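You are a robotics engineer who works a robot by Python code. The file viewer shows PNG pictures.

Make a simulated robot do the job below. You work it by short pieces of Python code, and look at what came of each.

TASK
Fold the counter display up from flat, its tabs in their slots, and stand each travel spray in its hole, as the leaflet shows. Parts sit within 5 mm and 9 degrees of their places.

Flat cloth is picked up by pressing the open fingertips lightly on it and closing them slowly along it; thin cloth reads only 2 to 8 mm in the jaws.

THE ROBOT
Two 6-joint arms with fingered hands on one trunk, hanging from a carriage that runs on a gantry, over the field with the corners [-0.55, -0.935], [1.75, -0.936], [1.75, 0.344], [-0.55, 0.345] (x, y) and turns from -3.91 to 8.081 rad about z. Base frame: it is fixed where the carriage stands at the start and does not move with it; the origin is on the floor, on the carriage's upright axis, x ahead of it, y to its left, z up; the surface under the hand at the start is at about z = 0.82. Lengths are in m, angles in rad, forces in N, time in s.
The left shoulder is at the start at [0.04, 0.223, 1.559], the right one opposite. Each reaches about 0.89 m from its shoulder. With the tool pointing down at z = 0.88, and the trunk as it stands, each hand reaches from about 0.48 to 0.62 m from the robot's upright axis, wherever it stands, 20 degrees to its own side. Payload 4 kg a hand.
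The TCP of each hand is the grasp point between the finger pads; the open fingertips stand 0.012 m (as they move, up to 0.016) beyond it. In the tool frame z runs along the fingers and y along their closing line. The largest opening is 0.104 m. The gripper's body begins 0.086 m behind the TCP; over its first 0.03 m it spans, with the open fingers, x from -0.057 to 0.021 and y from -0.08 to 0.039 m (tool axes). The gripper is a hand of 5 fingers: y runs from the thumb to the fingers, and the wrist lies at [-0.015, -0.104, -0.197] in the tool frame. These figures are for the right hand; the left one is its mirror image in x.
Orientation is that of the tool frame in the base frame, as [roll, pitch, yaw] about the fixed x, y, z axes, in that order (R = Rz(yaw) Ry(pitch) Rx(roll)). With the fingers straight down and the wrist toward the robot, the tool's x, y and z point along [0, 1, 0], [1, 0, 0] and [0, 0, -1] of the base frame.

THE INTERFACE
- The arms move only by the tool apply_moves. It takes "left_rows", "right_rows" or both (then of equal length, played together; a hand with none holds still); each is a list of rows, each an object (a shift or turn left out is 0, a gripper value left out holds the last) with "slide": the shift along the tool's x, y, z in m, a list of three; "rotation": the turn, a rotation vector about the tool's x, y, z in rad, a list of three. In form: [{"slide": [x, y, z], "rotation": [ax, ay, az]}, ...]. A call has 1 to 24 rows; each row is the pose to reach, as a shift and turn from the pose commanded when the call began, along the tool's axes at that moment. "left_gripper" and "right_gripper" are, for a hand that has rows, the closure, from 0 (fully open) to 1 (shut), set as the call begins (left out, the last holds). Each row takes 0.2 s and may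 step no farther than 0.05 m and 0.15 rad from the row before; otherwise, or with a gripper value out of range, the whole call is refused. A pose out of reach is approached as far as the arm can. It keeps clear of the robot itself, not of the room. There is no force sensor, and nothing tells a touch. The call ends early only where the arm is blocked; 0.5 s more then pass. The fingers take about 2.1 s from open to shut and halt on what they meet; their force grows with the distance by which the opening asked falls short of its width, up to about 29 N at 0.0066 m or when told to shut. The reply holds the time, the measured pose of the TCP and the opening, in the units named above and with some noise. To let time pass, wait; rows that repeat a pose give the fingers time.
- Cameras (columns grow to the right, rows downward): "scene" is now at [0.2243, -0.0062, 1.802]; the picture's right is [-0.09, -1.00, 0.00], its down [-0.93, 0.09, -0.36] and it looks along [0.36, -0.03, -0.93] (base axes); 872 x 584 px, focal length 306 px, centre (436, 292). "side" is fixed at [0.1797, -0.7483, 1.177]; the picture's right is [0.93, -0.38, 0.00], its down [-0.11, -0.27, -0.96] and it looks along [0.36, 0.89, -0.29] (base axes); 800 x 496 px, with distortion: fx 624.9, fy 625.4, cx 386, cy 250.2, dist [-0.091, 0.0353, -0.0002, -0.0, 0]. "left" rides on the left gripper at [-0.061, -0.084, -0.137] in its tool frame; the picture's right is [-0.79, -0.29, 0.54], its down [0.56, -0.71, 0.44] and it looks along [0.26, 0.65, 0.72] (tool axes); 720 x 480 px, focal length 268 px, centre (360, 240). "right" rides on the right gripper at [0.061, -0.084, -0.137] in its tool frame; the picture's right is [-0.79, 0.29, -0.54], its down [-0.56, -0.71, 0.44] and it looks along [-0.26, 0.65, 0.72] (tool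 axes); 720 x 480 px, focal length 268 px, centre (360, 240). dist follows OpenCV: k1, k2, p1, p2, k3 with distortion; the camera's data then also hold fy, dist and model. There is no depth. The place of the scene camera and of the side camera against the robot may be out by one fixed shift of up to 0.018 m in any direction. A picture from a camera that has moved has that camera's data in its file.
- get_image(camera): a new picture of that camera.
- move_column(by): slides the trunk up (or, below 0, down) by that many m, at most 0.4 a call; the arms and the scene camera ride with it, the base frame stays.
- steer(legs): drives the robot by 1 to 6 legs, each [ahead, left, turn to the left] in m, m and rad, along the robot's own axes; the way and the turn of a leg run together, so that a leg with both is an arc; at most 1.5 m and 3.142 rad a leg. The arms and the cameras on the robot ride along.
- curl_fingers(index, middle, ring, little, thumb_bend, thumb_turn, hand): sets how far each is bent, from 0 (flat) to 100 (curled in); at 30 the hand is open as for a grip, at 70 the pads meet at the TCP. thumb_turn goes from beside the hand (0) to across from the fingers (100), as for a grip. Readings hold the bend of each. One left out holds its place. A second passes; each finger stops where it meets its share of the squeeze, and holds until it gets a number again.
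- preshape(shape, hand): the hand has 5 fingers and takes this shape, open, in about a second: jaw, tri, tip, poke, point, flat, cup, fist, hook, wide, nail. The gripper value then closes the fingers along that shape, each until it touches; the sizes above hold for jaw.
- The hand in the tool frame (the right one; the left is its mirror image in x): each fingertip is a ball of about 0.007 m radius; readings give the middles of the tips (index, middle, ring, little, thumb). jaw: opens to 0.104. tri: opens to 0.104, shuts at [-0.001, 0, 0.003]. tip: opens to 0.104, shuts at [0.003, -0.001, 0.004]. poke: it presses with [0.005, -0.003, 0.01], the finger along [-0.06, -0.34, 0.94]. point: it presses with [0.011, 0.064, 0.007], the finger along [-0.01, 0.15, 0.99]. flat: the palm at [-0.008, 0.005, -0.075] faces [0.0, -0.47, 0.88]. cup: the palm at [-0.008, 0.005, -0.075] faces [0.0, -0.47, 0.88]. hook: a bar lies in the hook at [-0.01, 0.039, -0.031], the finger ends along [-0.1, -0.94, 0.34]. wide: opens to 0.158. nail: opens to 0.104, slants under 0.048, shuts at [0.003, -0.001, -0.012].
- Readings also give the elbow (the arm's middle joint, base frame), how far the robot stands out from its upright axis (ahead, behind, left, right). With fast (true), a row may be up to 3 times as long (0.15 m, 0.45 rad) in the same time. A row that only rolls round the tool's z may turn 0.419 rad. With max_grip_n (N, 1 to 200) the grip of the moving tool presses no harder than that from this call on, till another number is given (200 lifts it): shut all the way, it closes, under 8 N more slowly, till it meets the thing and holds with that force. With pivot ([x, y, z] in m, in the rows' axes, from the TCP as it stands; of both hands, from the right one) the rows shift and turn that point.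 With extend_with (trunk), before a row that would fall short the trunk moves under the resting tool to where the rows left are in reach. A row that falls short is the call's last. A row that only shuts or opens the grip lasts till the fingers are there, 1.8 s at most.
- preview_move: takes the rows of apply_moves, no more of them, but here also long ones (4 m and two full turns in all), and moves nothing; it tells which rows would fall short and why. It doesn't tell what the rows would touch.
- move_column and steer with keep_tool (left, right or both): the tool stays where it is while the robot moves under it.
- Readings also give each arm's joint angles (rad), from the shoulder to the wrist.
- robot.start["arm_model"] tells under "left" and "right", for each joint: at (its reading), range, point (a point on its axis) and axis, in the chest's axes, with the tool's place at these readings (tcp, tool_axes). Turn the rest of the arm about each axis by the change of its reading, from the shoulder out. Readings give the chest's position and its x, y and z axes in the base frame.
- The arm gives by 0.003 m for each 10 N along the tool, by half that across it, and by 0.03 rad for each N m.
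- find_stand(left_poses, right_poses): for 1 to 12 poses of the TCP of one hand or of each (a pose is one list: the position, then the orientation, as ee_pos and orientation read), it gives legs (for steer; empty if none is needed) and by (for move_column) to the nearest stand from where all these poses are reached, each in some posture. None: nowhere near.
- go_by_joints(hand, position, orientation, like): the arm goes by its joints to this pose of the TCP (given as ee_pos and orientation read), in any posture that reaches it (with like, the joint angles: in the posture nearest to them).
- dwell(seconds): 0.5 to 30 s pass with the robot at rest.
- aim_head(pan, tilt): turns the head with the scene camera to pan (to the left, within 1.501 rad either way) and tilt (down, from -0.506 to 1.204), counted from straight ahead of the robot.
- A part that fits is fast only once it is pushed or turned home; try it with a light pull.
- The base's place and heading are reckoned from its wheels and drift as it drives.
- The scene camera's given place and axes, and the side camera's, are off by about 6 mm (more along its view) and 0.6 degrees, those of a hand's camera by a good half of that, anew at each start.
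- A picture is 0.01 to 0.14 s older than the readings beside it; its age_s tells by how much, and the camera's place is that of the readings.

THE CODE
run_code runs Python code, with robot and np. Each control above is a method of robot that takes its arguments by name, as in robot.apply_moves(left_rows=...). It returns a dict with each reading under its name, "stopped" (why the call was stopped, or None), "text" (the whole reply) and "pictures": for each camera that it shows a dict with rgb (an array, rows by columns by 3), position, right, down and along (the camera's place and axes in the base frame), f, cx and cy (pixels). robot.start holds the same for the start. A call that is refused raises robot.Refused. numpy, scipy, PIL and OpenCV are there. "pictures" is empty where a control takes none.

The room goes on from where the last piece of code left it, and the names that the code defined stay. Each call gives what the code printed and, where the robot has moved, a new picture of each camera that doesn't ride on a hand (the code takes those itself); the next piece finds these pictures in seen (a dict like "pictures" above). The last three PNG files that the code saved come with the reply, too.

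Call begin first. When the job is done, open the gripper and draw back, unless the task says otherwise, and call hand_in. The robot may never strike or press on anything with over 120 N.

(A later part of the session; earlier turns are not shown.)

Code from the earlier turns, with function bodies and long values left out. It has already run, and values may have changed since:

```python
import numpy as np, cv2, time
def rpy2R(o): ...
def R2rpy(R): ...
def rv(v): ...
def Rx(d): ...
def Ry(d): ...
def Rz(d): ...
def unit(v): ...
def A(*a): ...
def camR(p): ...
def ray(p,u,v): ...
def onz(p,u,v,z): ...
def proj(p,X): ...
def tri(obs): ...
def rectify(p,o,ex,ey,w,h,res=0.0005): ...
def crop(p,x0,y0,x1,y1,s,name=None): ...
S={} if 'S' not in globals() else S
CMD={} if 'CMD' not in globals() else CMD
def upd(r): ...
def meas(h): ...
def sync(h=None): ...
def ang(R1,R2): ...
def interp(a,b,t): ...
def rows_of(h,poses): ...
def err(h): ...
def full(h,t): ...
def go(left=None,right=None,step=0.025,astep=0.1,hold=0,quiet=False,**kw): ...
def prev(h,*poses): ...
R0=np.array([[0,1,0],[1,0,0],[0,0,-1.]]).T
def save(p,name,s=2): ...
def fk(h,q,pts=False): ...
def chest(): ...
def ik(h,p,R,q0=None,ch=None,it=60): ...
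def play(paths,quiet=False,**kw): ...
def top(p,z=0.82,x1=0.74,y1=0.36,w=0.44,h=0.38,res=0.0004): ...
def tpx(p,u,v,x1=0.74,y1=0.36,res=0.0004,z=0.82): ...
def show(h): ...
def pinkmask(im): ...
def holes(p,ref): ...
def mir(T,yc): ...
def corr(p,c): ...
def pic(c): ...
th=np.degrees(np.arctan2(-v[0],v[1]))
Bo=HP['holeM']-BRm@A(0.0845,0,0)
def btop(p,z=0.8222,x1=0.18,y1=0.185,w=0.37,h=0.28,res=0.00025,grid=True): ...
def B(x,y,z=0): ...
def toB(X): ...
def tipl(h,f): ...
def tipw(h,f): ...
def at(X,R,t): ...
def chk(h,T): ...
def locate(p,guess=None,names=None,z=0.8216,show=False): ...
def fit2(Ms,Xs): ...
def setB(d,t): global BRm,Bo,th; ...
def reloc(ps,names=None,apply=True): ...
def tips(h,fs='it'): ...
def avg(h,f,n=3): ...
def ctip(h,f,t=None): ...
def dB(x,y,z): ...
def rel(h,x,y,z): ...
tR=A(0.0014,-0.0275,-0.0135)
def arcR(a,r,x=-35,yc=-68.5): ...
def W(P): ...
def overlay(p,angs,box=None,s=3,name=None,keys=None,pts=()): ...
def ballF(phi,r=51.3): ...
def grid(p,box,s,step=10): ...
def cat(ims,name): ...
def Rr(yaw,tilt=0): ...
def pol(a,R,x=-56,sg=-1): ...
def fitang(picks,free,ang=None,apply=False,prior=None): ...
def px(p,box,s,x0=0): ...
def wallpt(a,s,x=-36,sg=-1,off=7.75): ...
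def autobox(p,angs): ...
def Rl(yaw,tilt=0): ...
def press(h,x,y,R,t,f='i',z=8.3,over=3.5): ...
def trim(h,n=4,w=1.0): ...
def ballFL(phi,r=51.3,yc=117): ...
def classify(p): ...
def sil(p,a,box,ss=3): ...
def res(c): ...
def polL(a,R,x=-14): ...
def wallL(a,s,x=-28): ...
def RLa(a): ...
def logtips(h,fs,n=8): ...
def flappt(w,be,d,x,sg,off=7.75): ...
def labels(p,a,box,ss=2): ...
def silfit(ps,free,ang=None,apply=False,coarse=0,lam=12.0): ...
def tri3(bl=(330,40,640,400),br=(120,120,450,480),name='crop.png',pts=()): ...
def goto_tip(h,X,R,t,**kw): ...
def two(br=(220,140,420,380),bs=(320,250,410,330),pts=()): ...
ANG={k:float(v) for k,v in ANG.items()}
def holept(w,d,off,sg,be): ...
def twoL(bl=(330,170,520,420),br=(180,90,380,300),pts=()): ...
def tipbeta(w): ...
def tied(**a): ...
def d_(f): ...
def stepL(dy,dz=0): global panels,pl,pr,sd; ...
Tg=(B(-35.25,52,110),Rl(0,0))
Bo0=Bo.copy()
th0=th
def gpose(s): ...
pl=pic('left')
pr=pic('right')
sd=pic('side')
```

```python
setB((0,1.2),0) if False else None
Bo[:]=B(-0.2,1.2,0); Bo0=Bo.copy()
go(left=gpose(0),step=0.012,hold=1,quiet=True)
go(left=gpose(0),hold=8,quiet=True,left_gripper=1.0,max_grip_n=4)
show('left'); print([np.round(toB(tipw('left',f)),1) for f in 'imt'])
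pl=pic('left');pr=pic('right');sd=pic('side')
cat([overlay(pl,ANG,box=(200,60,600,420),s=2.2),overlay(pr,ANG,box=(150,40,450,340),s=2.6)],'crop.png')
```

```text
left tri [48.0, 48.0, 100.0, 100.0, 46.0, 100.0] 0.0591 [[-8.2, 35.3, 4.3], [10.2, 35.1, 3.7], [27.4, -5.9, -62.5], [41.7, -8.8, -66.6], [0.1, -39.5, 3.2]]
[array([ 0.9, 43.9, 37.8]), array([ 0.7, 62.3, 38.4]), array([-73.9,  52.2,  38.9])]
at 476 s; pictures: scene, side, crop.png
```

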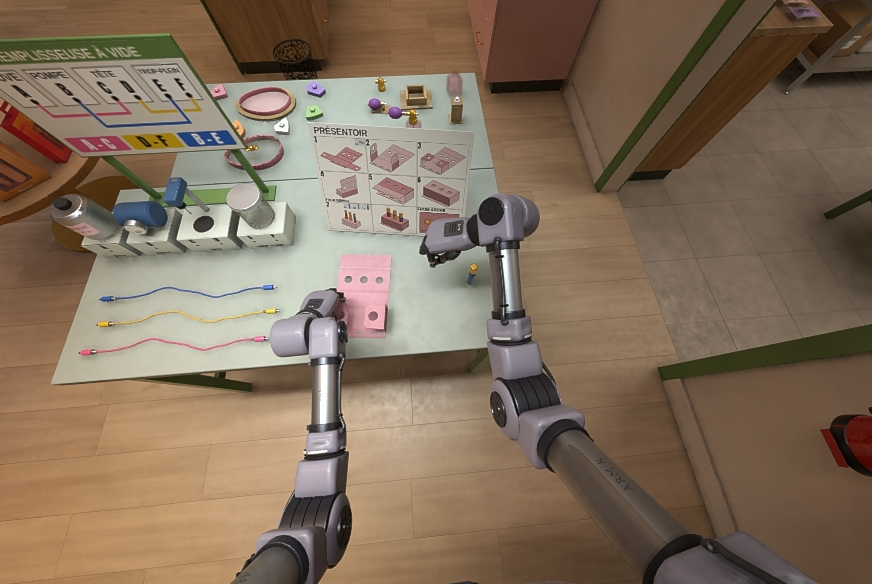

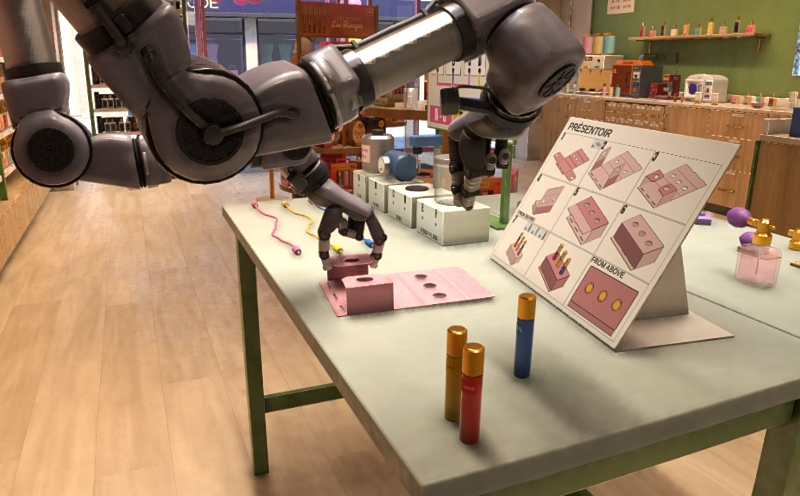

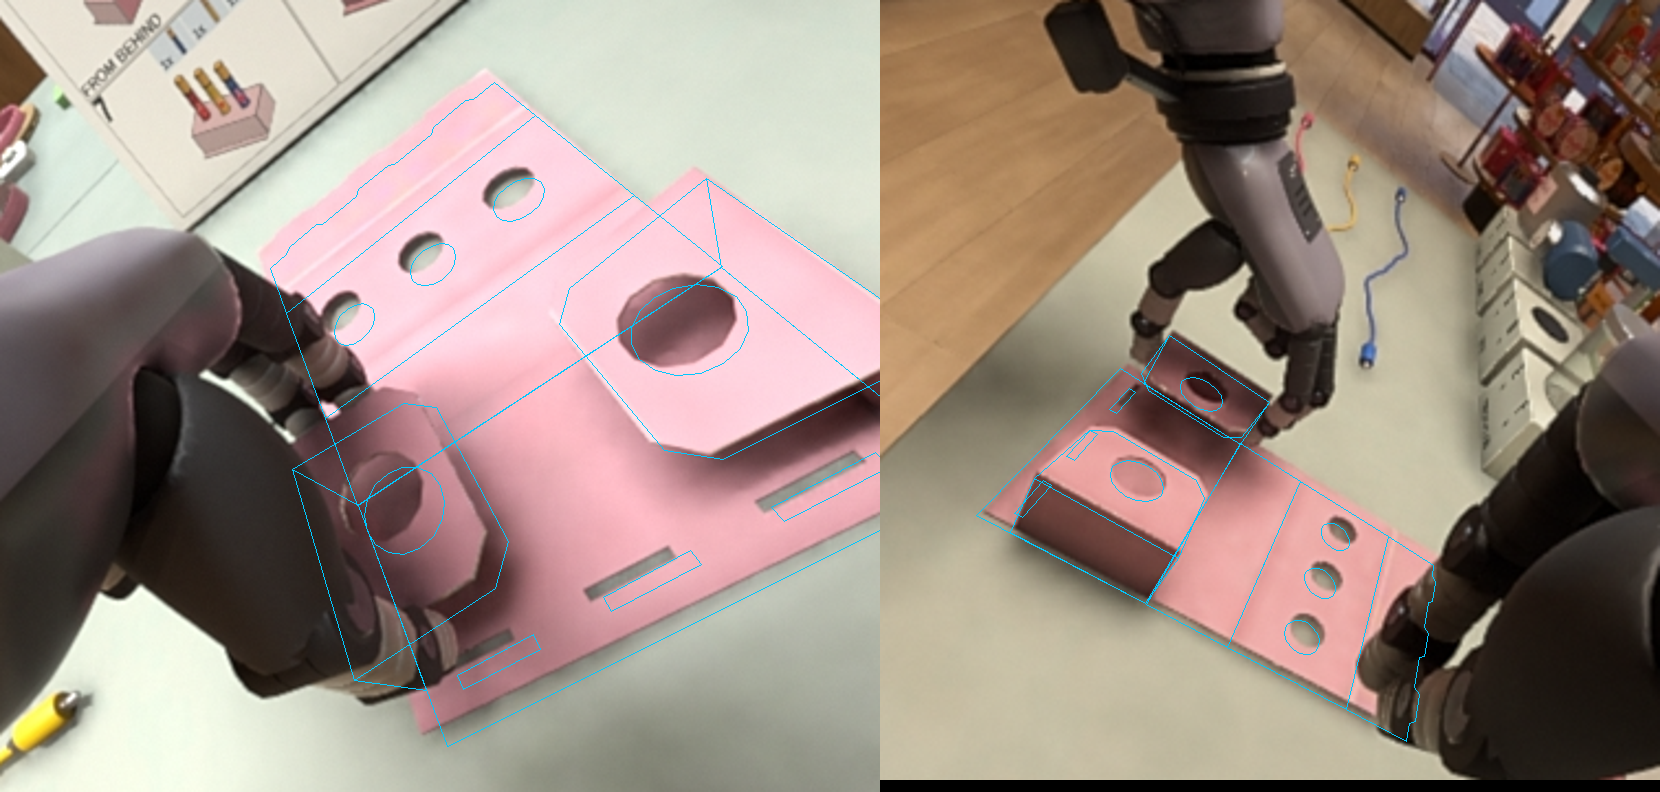

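```python
play({'left':[gpose(s) for s in np.linspace(0,0.5,13)[1:]]+[gpose(0.5)]},quiet=True)
show('left')
pl=pic('left');pr=pic('right')
cat([crop(pl,200,60,600,420,2.2),crop(pr,150,40,450,340,2.6)],'crop.png')
```

```text
left tri [48.0, 49.0, 100.0, 100.0, 47.0, 100.0] 0.0583 [[-8.2, 35.3, 4.3], [10.2, 35.1, 3.7], [26.6, -5.0, -62.3], [41.7, -8.8, -66.6], [0.1, -39.5, 3.2]]
at 482 s; pictures: scene, side, crop.png
```

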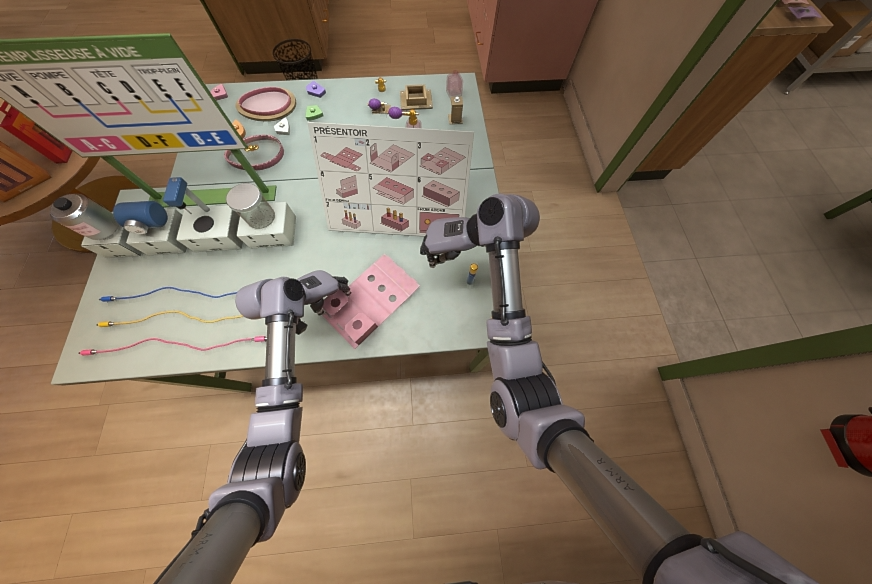

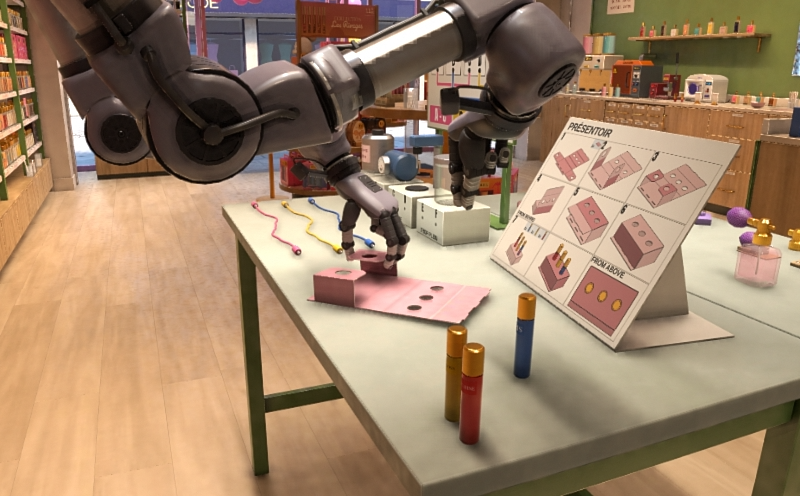

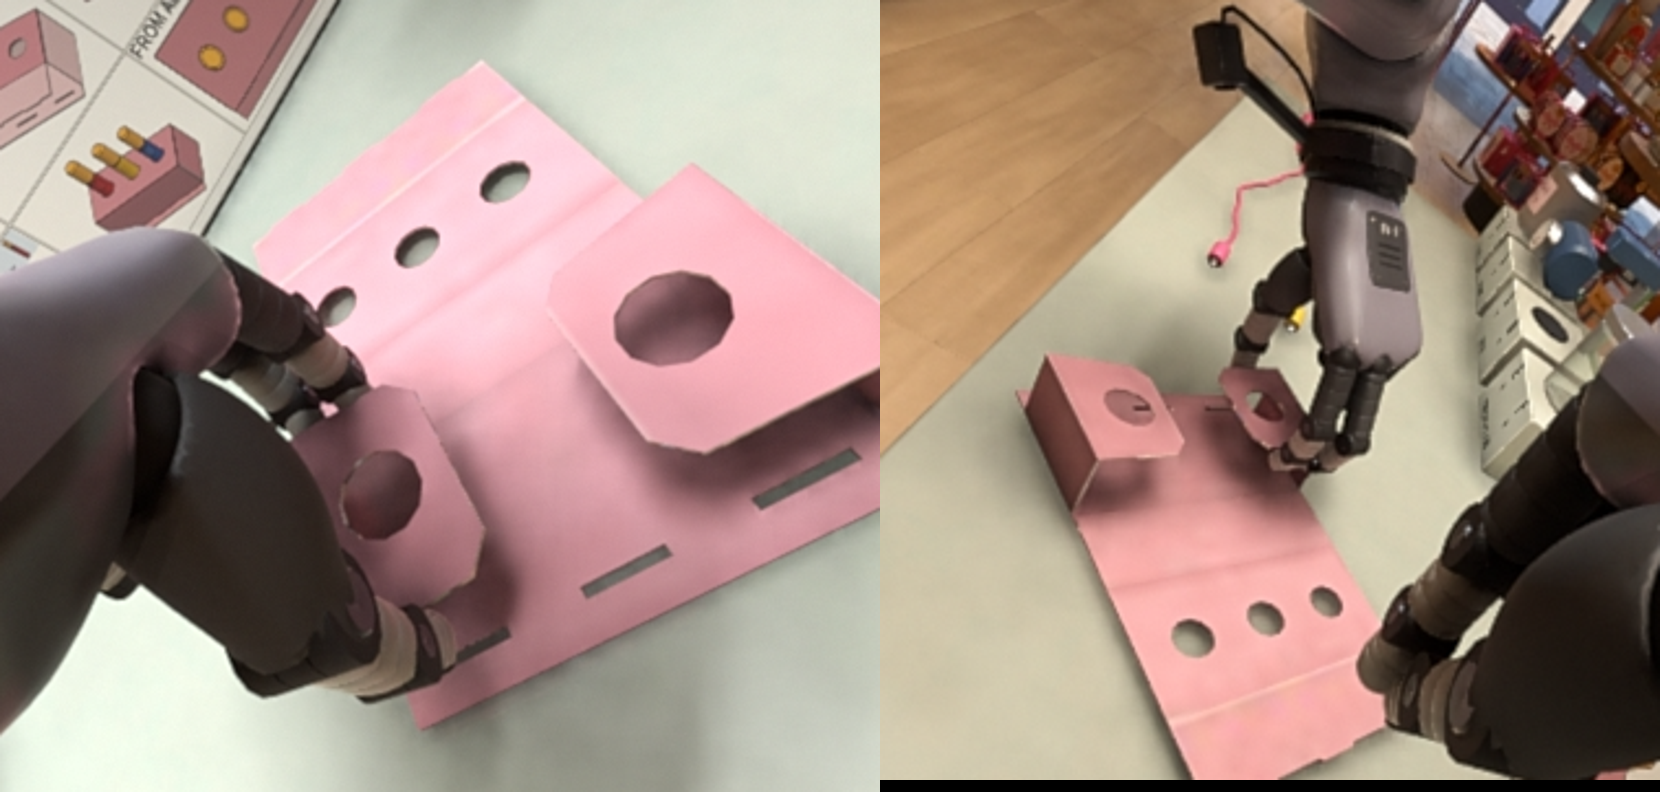

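```python
play({'left':[gpose(s) for s in np.linspace(0.5,1,13)[1:]]+[gpose(1)]},quiet=True)
p1,R1=gpose(1)
go(left=(p1+A(0,0,-0.002),R1),hold=1,quiet=True)
go(left=(p1+A(0,0,-0.002),R1),hold=5,quiet=True,left_gripper=0.1)
go(left=(p1+A(0,0,0.06),R1),step=0.012,hold=1,quiet=True)
Bo[:]=A(0.50,0.13,Bo[2]); setB((0,0,0),0) if False else None
th=-90.0; BRm=Rz(th)
pl=pic('left');pr=pic('right');sd=pic('side')
r_=silfit([pl,pr],['dx','dy','dth'],apply=True,coarse=1)
print(Bo,th)
cat([overlay(pl,ANG,box=(200,60,600,420),s=2.2),overlay(pr,ANG,box=(150,40,450,340),s=2.6)],'crop.png')
```

```text
['left', 'right'] {'dx': -1.0, 'dy': 3.0, 'dth': -0.4}
[0.503  0.131  0.8207] -90.45
at 494 s; pictures: scene, side, crop.png
```

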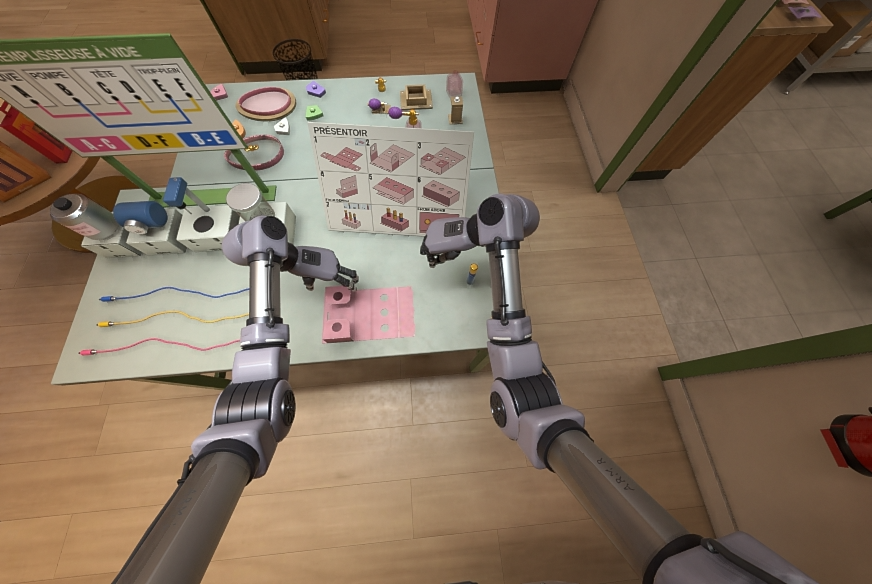

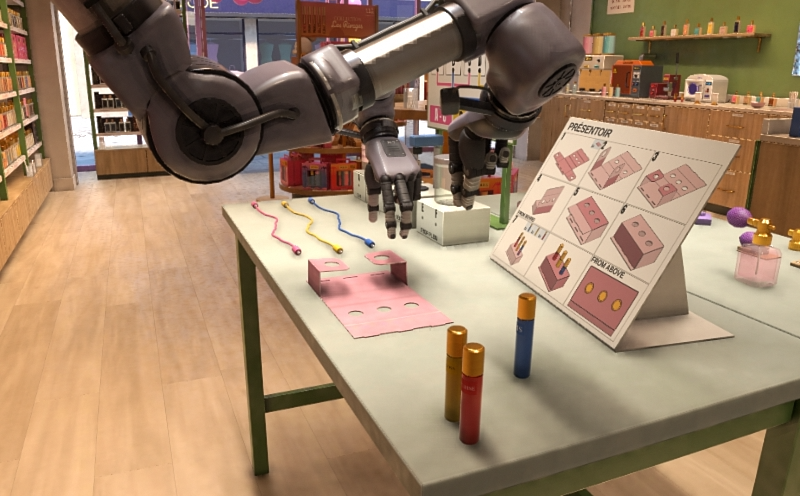

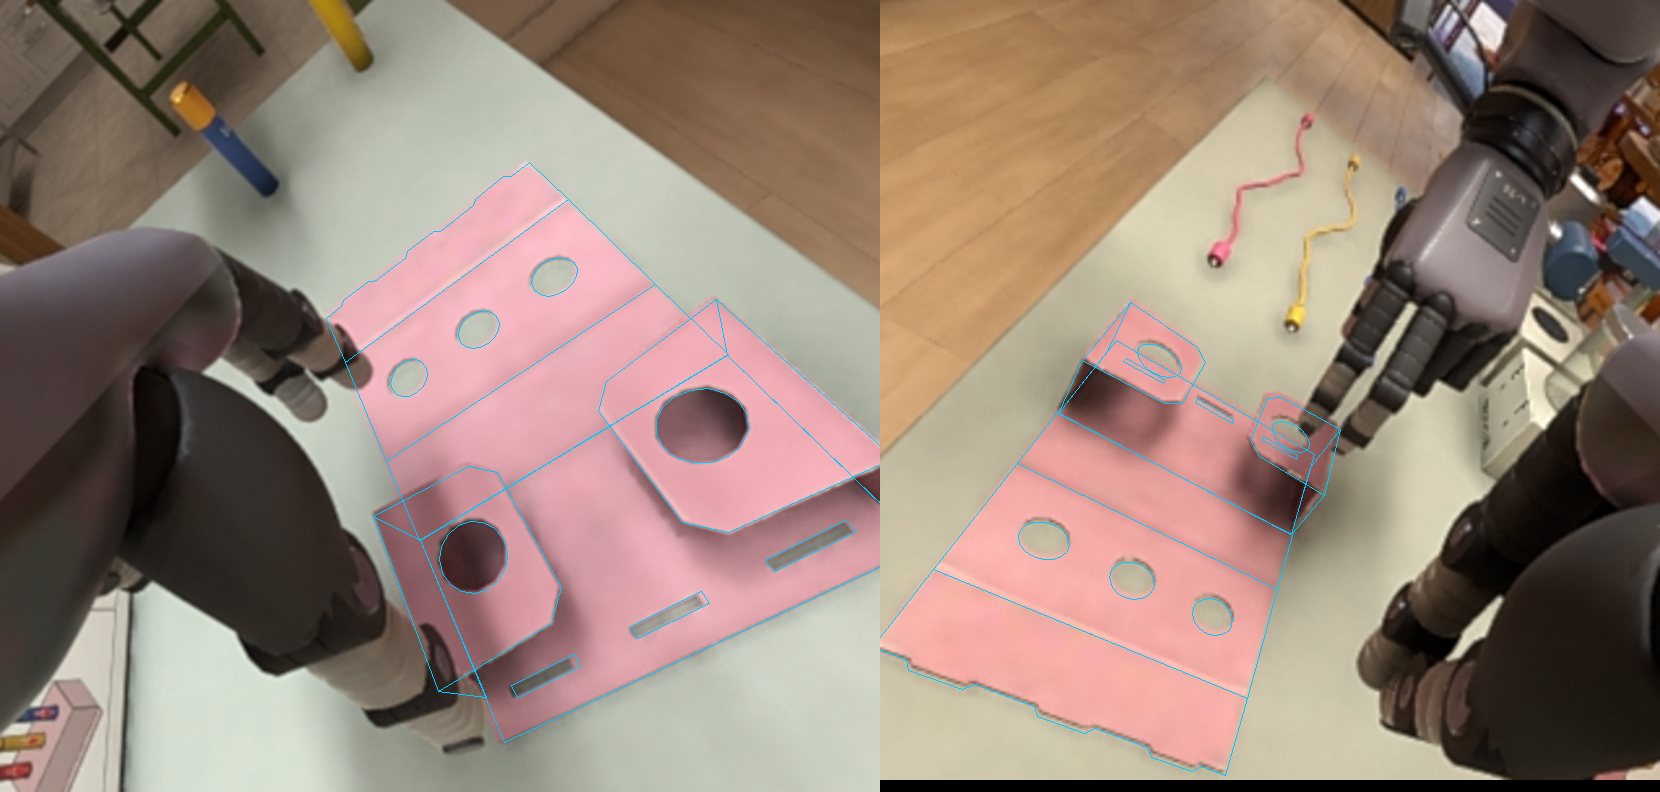

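```python
print(B(0,0,0),Bo)
def RLh(tilt,roll): return BRm@Rx(roll)@BRm.T@Rl(0,tilt)
def RRh(tilt,roll=0): return BRm@Rx(roll)@BRm.T@Rr(180,tilt)
upd(robot.preshape(shape='tip',hand='left'))
RH=RLh(-22,12)
T=(B(-45,-4,95),RH)
print(prev('left',T))
go(left=T,quiet=True,left_gripper=1.0,max_grip_n=14,hold=4)
show('left')
r=robot.steer(legs=[[0,0.235,0]],keep_tool='both'); upd(r); sync(); print(r['stopped'],chest()[0],meas('left')[0],meas('right')[0])
print(S['left_joint angles'],S['right_joint angles'])
```

```text
[0.503  0.131  0.8207] [0.503  0.131  0.8207]
every row is in reach
left fingertips at the last pose, as now bent (base frame): [[0.484, 0.122, 0.933], [0.501, 0.197, 0.959], [0.515, 0.205, 0.969], [0.53, 0.209, 0.978], [0.505, 0.231, 0.893]]
left tip [55.0, 93.0, 95.0, 96.0, 51.0, 100.0] 0.0457 [[-7.4, 27.3, 3.7], [10.2, -3.5, -46.9], [26.4, -8.0, -54.7], [41.9, -9.9, -61.5], [0.0, -32.2, 3.4]]
None [-0.0002  0.1867  1.4139] [0.4983 0.182  0.9163] [ 0.5515 -0.0875  1.015 ]
[0.297, -0.215, 0.0, 1.41, 0.819, -1.513, -1.621] [0.539, 0.37, 0.0, 1.358, 1.215, -1.731, -1.262]
at 506 s; pictures: scene, side
```

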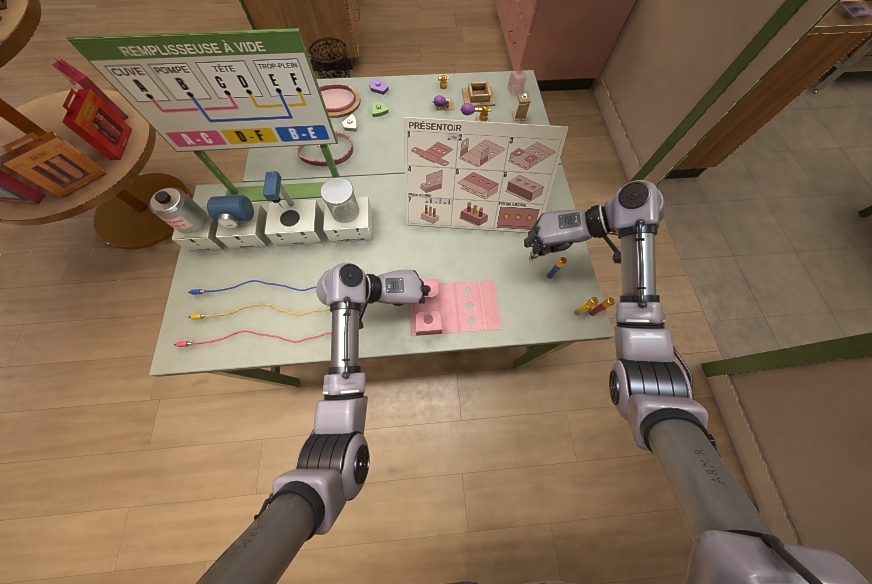

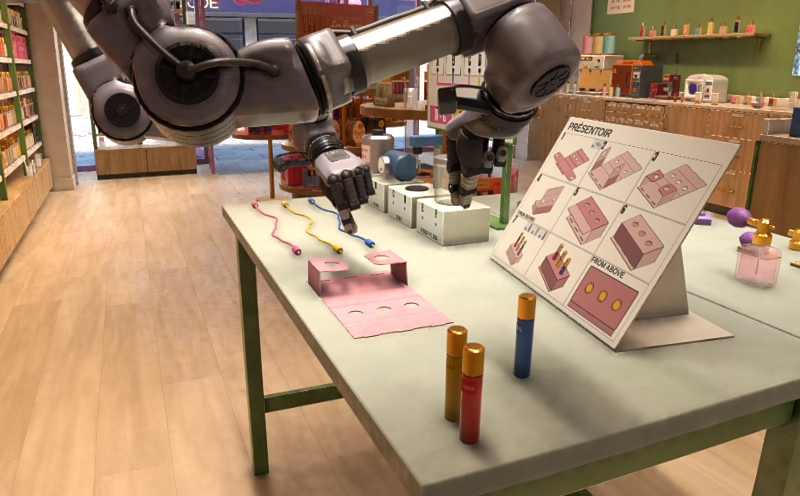

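```python
Bo[2]=0.8216
upd(robot.preshape(shape='nail',hand='right'))
RN=RRh(-8)
T=at(B(178,0,70),RN,tR)
print(prev('right',T,at(B(178,0,5),RN,tR)))
go(right=T,left=(CMD['left'][0]+A(0,0,-0.03),RH),quiet=True,right_gripper=0.6,hold=3)
show('left');show('right')
pl=pic('left');pr=pic('right');sd=pic('side')
r_=silfit([pl,pr],['dx','dy','dth'],apply=True)
print(Bo,th)
cat([overlay(pl,ANG,box=(280,60,600,420),s=2.2),overlay(pr,ANG,box=(180,60,480,420),s=2.2),crop(sd,295,170,415,310,5)],'crop.png')
```

```text
every row is in reach
right fingertips at the last pose, as now bent (base frame): [[0.492, 0.038, 0.82], [0.513, -0.029, 0.862], [0.529, -0.033, 0.869], [0.545, -0.036, 0.876], [0.502, -0.077, 0.806]]
left tip [71.0, 100.0, 100.0, 100.0, 71.0, 100.0] 0.0 [[-5.1, 0.2, 2.7], [10.6, -2.4, -59.2], [26.5, -4.5, -65.9], [43.5, -6.9, -70.6], [2.9, -4.2, 1.4]]
right nail [64.0, 93.0, 95.0, 96.0, 41.0, 100.0] 0.0417 [[7.1, 27.8, -11.6], [-10.4, -4.2, -46.7], [-26.4, -6.9, -54.5], [-42.1, -9.2, -61.1], [0.4, -28.2, -12.6]]
['left', 'right'] {'dx': 0.0, 'dy': 0.5, 'dth': 0.1}
[0.5035 0.131  0.8216] -90.3
at 511 s; pictures: scene, side, crop.png
```

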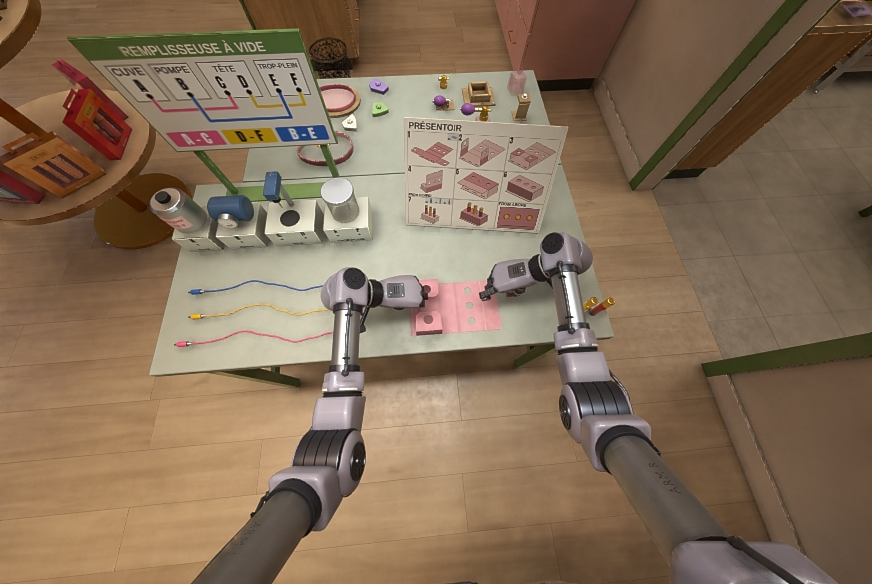

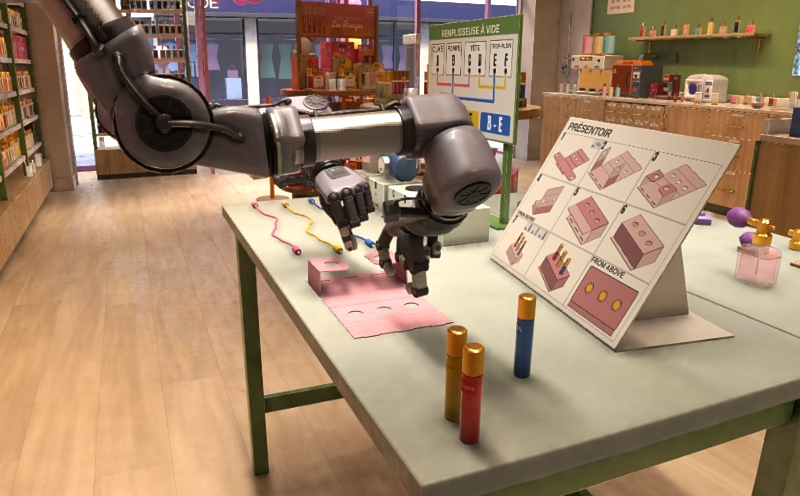

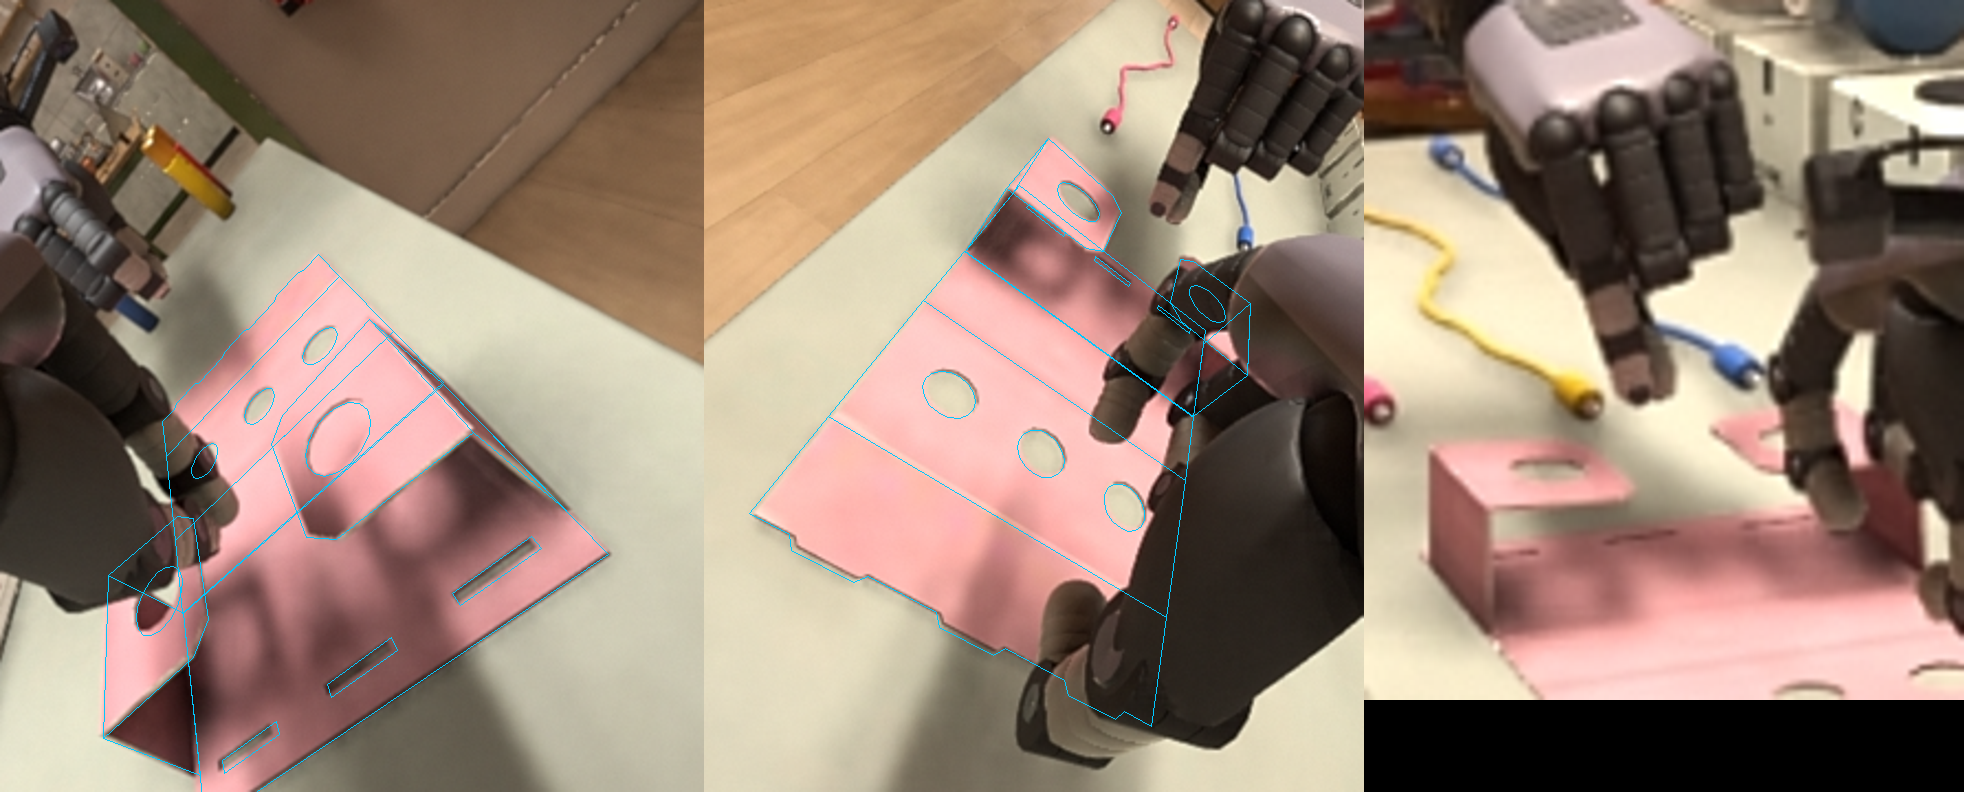

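```python
tHL=np.mean([tipl('left','i')],0); print(tHL, np.round(toB(tipw('left','i')),1),np.round(toB(tipw('left','t')),1))
go(left=at(B(-38,3,50),RH,tHL),quiet=True)
go(left=at(B(-38,3,16),RH,tHL),right=at(B(180,0,25),RN,tR),step=0.008,hold=2,quiet=True)
print(np.round(toB(tipw('left','i')),1),np.round(toB(tipw('left','t')),1))
pl=pic('left');pr=pic('right');sd=pic('side')
cat([overlay(pl,ANG,box=(280,60,600,420),s=2.2),overlay(pr,ANG,box=(250,40,450,260),s=3.5),crop(sd,295,190,415,320,5)],'crop.png')
```

```text
[-0.0051  0.0002  0.0027] [-51.5  -9.5  62.6] [-56.   -1.5  63.8]
[-38.9   3.1  16.9] [-43.4  11.   18.1]
at 514 s; pictures: scene, side
```

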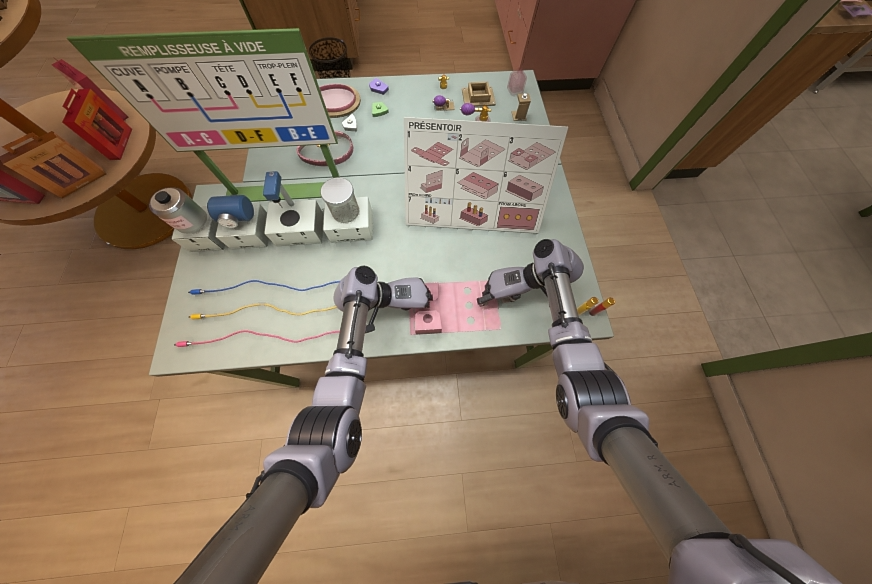

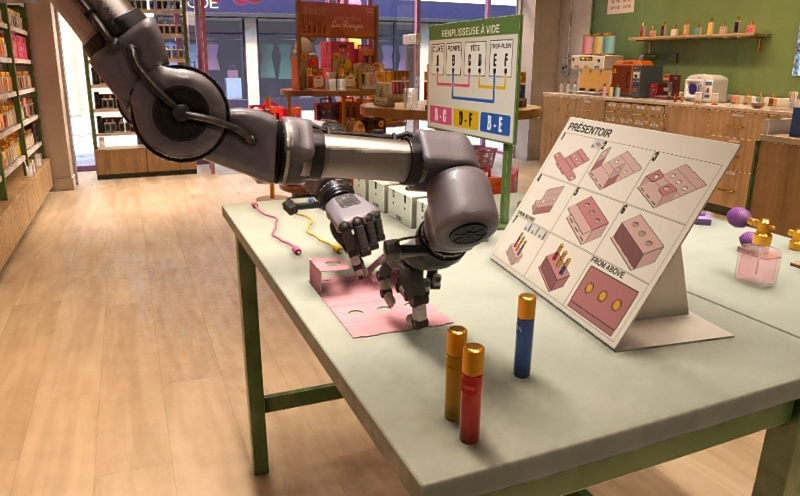

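```python
cat([overlay(pl,ANG,box=(280,60,600,420),s=2.0),overlay(pr,ANG,box=(250,40,450,260),s=3.2),crop(sd,295,190,415,320,5)],'crop.png')
```

```text
at 514 s; pictures: crop.png
```

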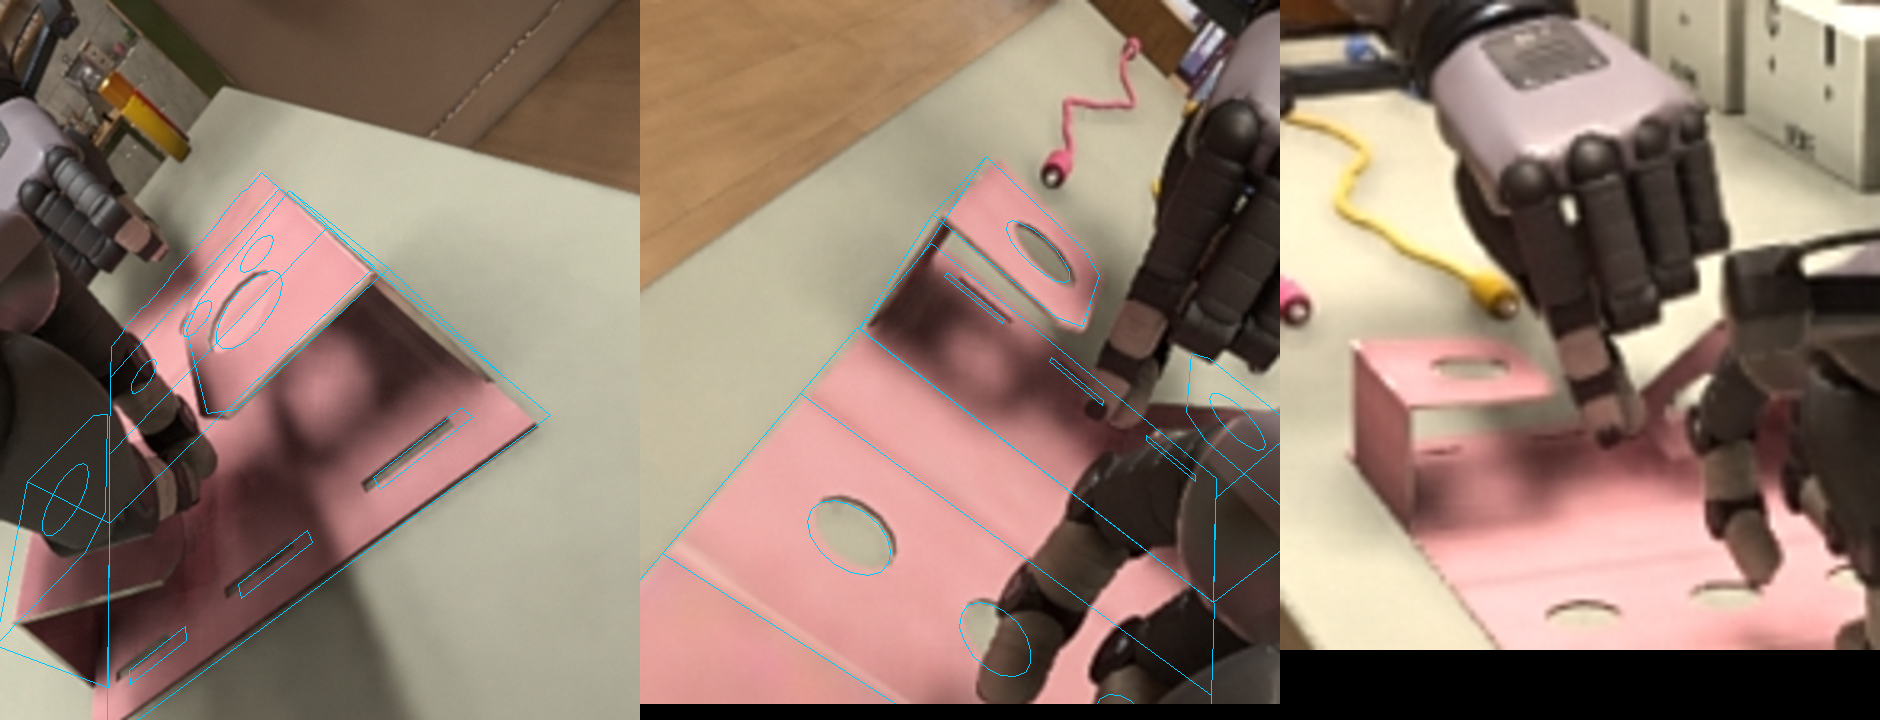

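```python
go(left=at(B(-38,3,75),RH,tHL),right=at(B(180,0,70),RN,tR),step=0.008,hold=2,quiet=True)
go(left=at(B(-75,-5,100),RH,tHL),hold=1,quiet=True)
pl=pic('left');pr=pic('right');sd=pic('side')
r_=silfit([pl,pr],['dx','dy','dth'],apply=True)
cat([overlay(pl,ANG,box=(280,60,600,420),s=2.0),overlay(pr,ANG,box=(250,100,450,320),s=3.2),overlay(sd,ANG,box=(295,210,415,340),s=5)],'crop.png')
```

```text
['left', 'right'] {'dx': -2.2, 'dy': 2.2, 'dth': -1.0}
at 517 s; pictures: scene, side, crop.png
```

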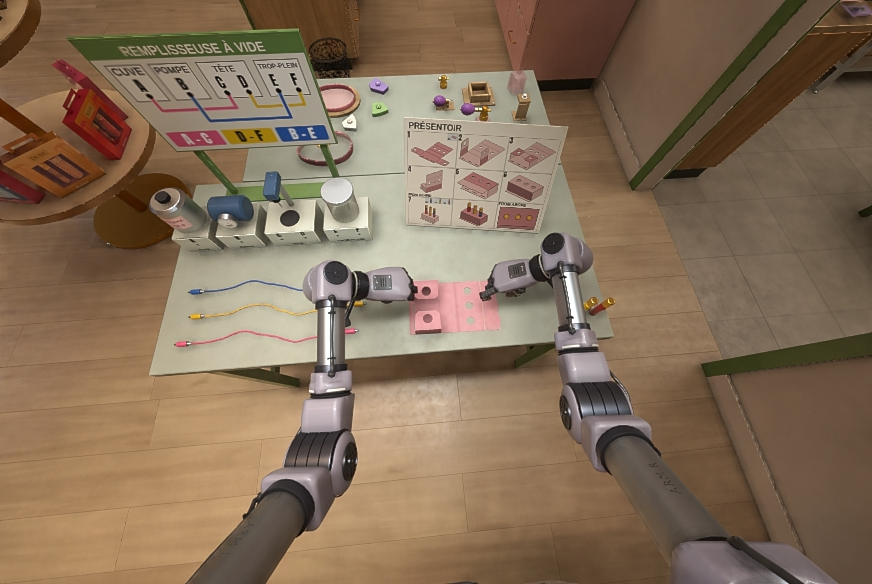

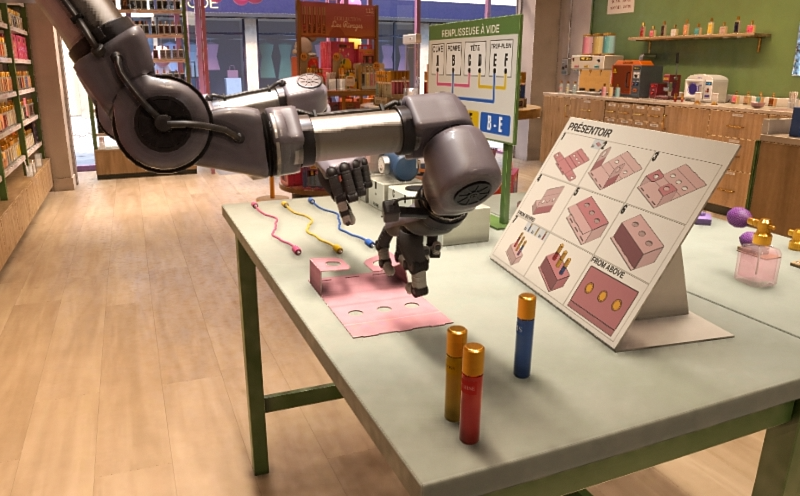

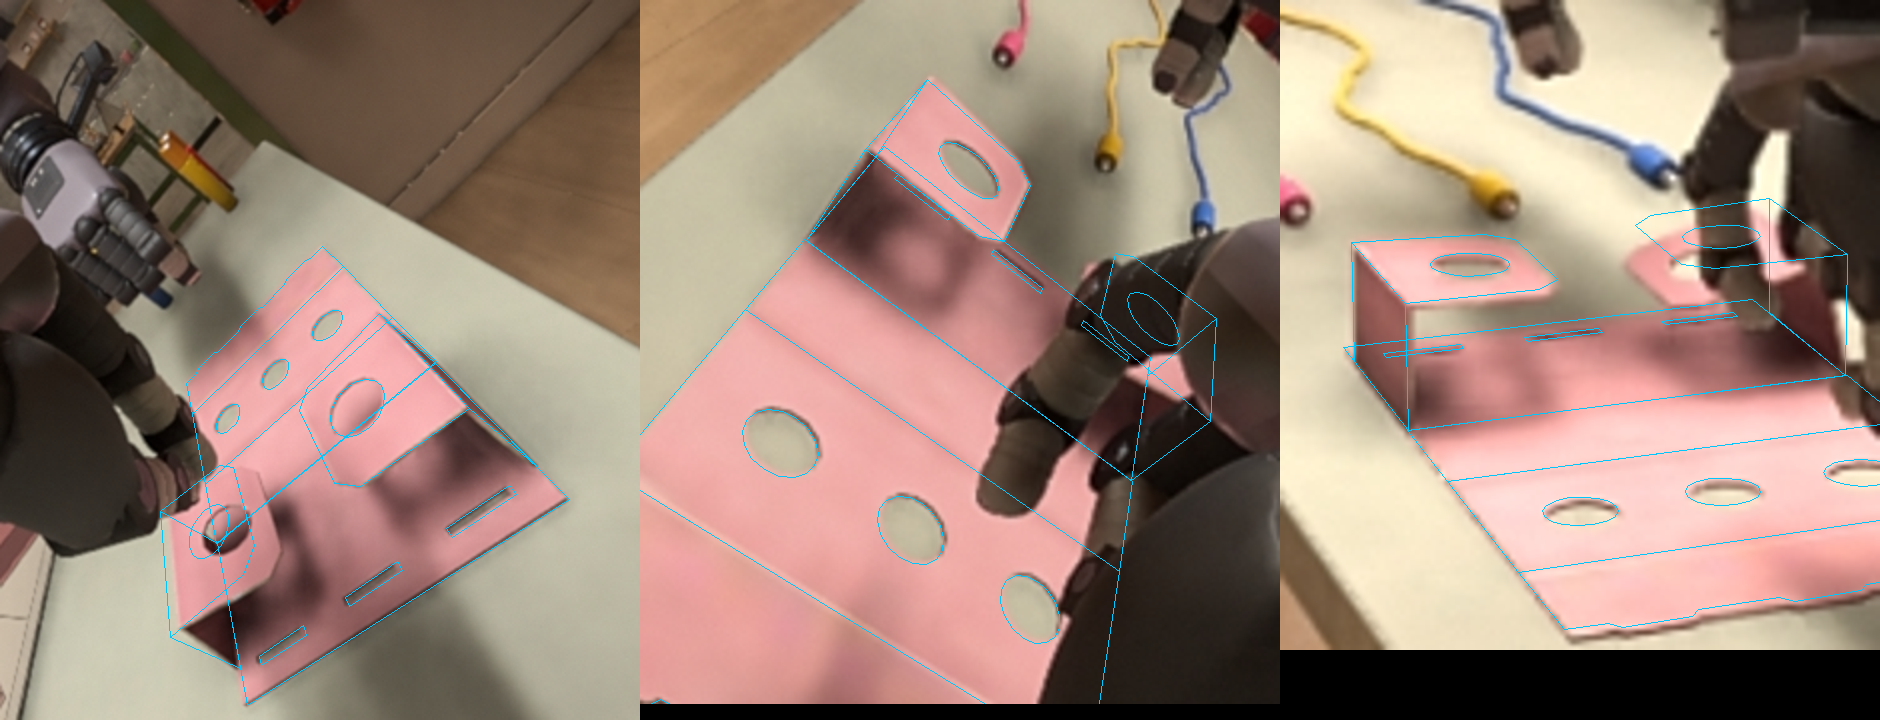

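```python
go(right=at(B(180,0,190),RN,tR),left=at(B(-60,30,100),RLh(-10,0),tHL),hold=1,quiet=True)
pl=pic('left');pr=pic('right');sd=pic('side')
r_=silfit([pl,pr,sd],['aL','fL'],apply=True)
cat([overlay(pl,ANG,box=(330,180,560,420),s=2.8),overlay(pr,ANG,box=(300,180,420,310),s=5),overlay(sd,ANG,box=(355,240,420,300),s=10)],'crop.png')
```

```text
['left', 'right', 'side'] {'aL': 98.0, 'fL': 99.0}
at 519 s; pictures: scene, side, crop.png
```

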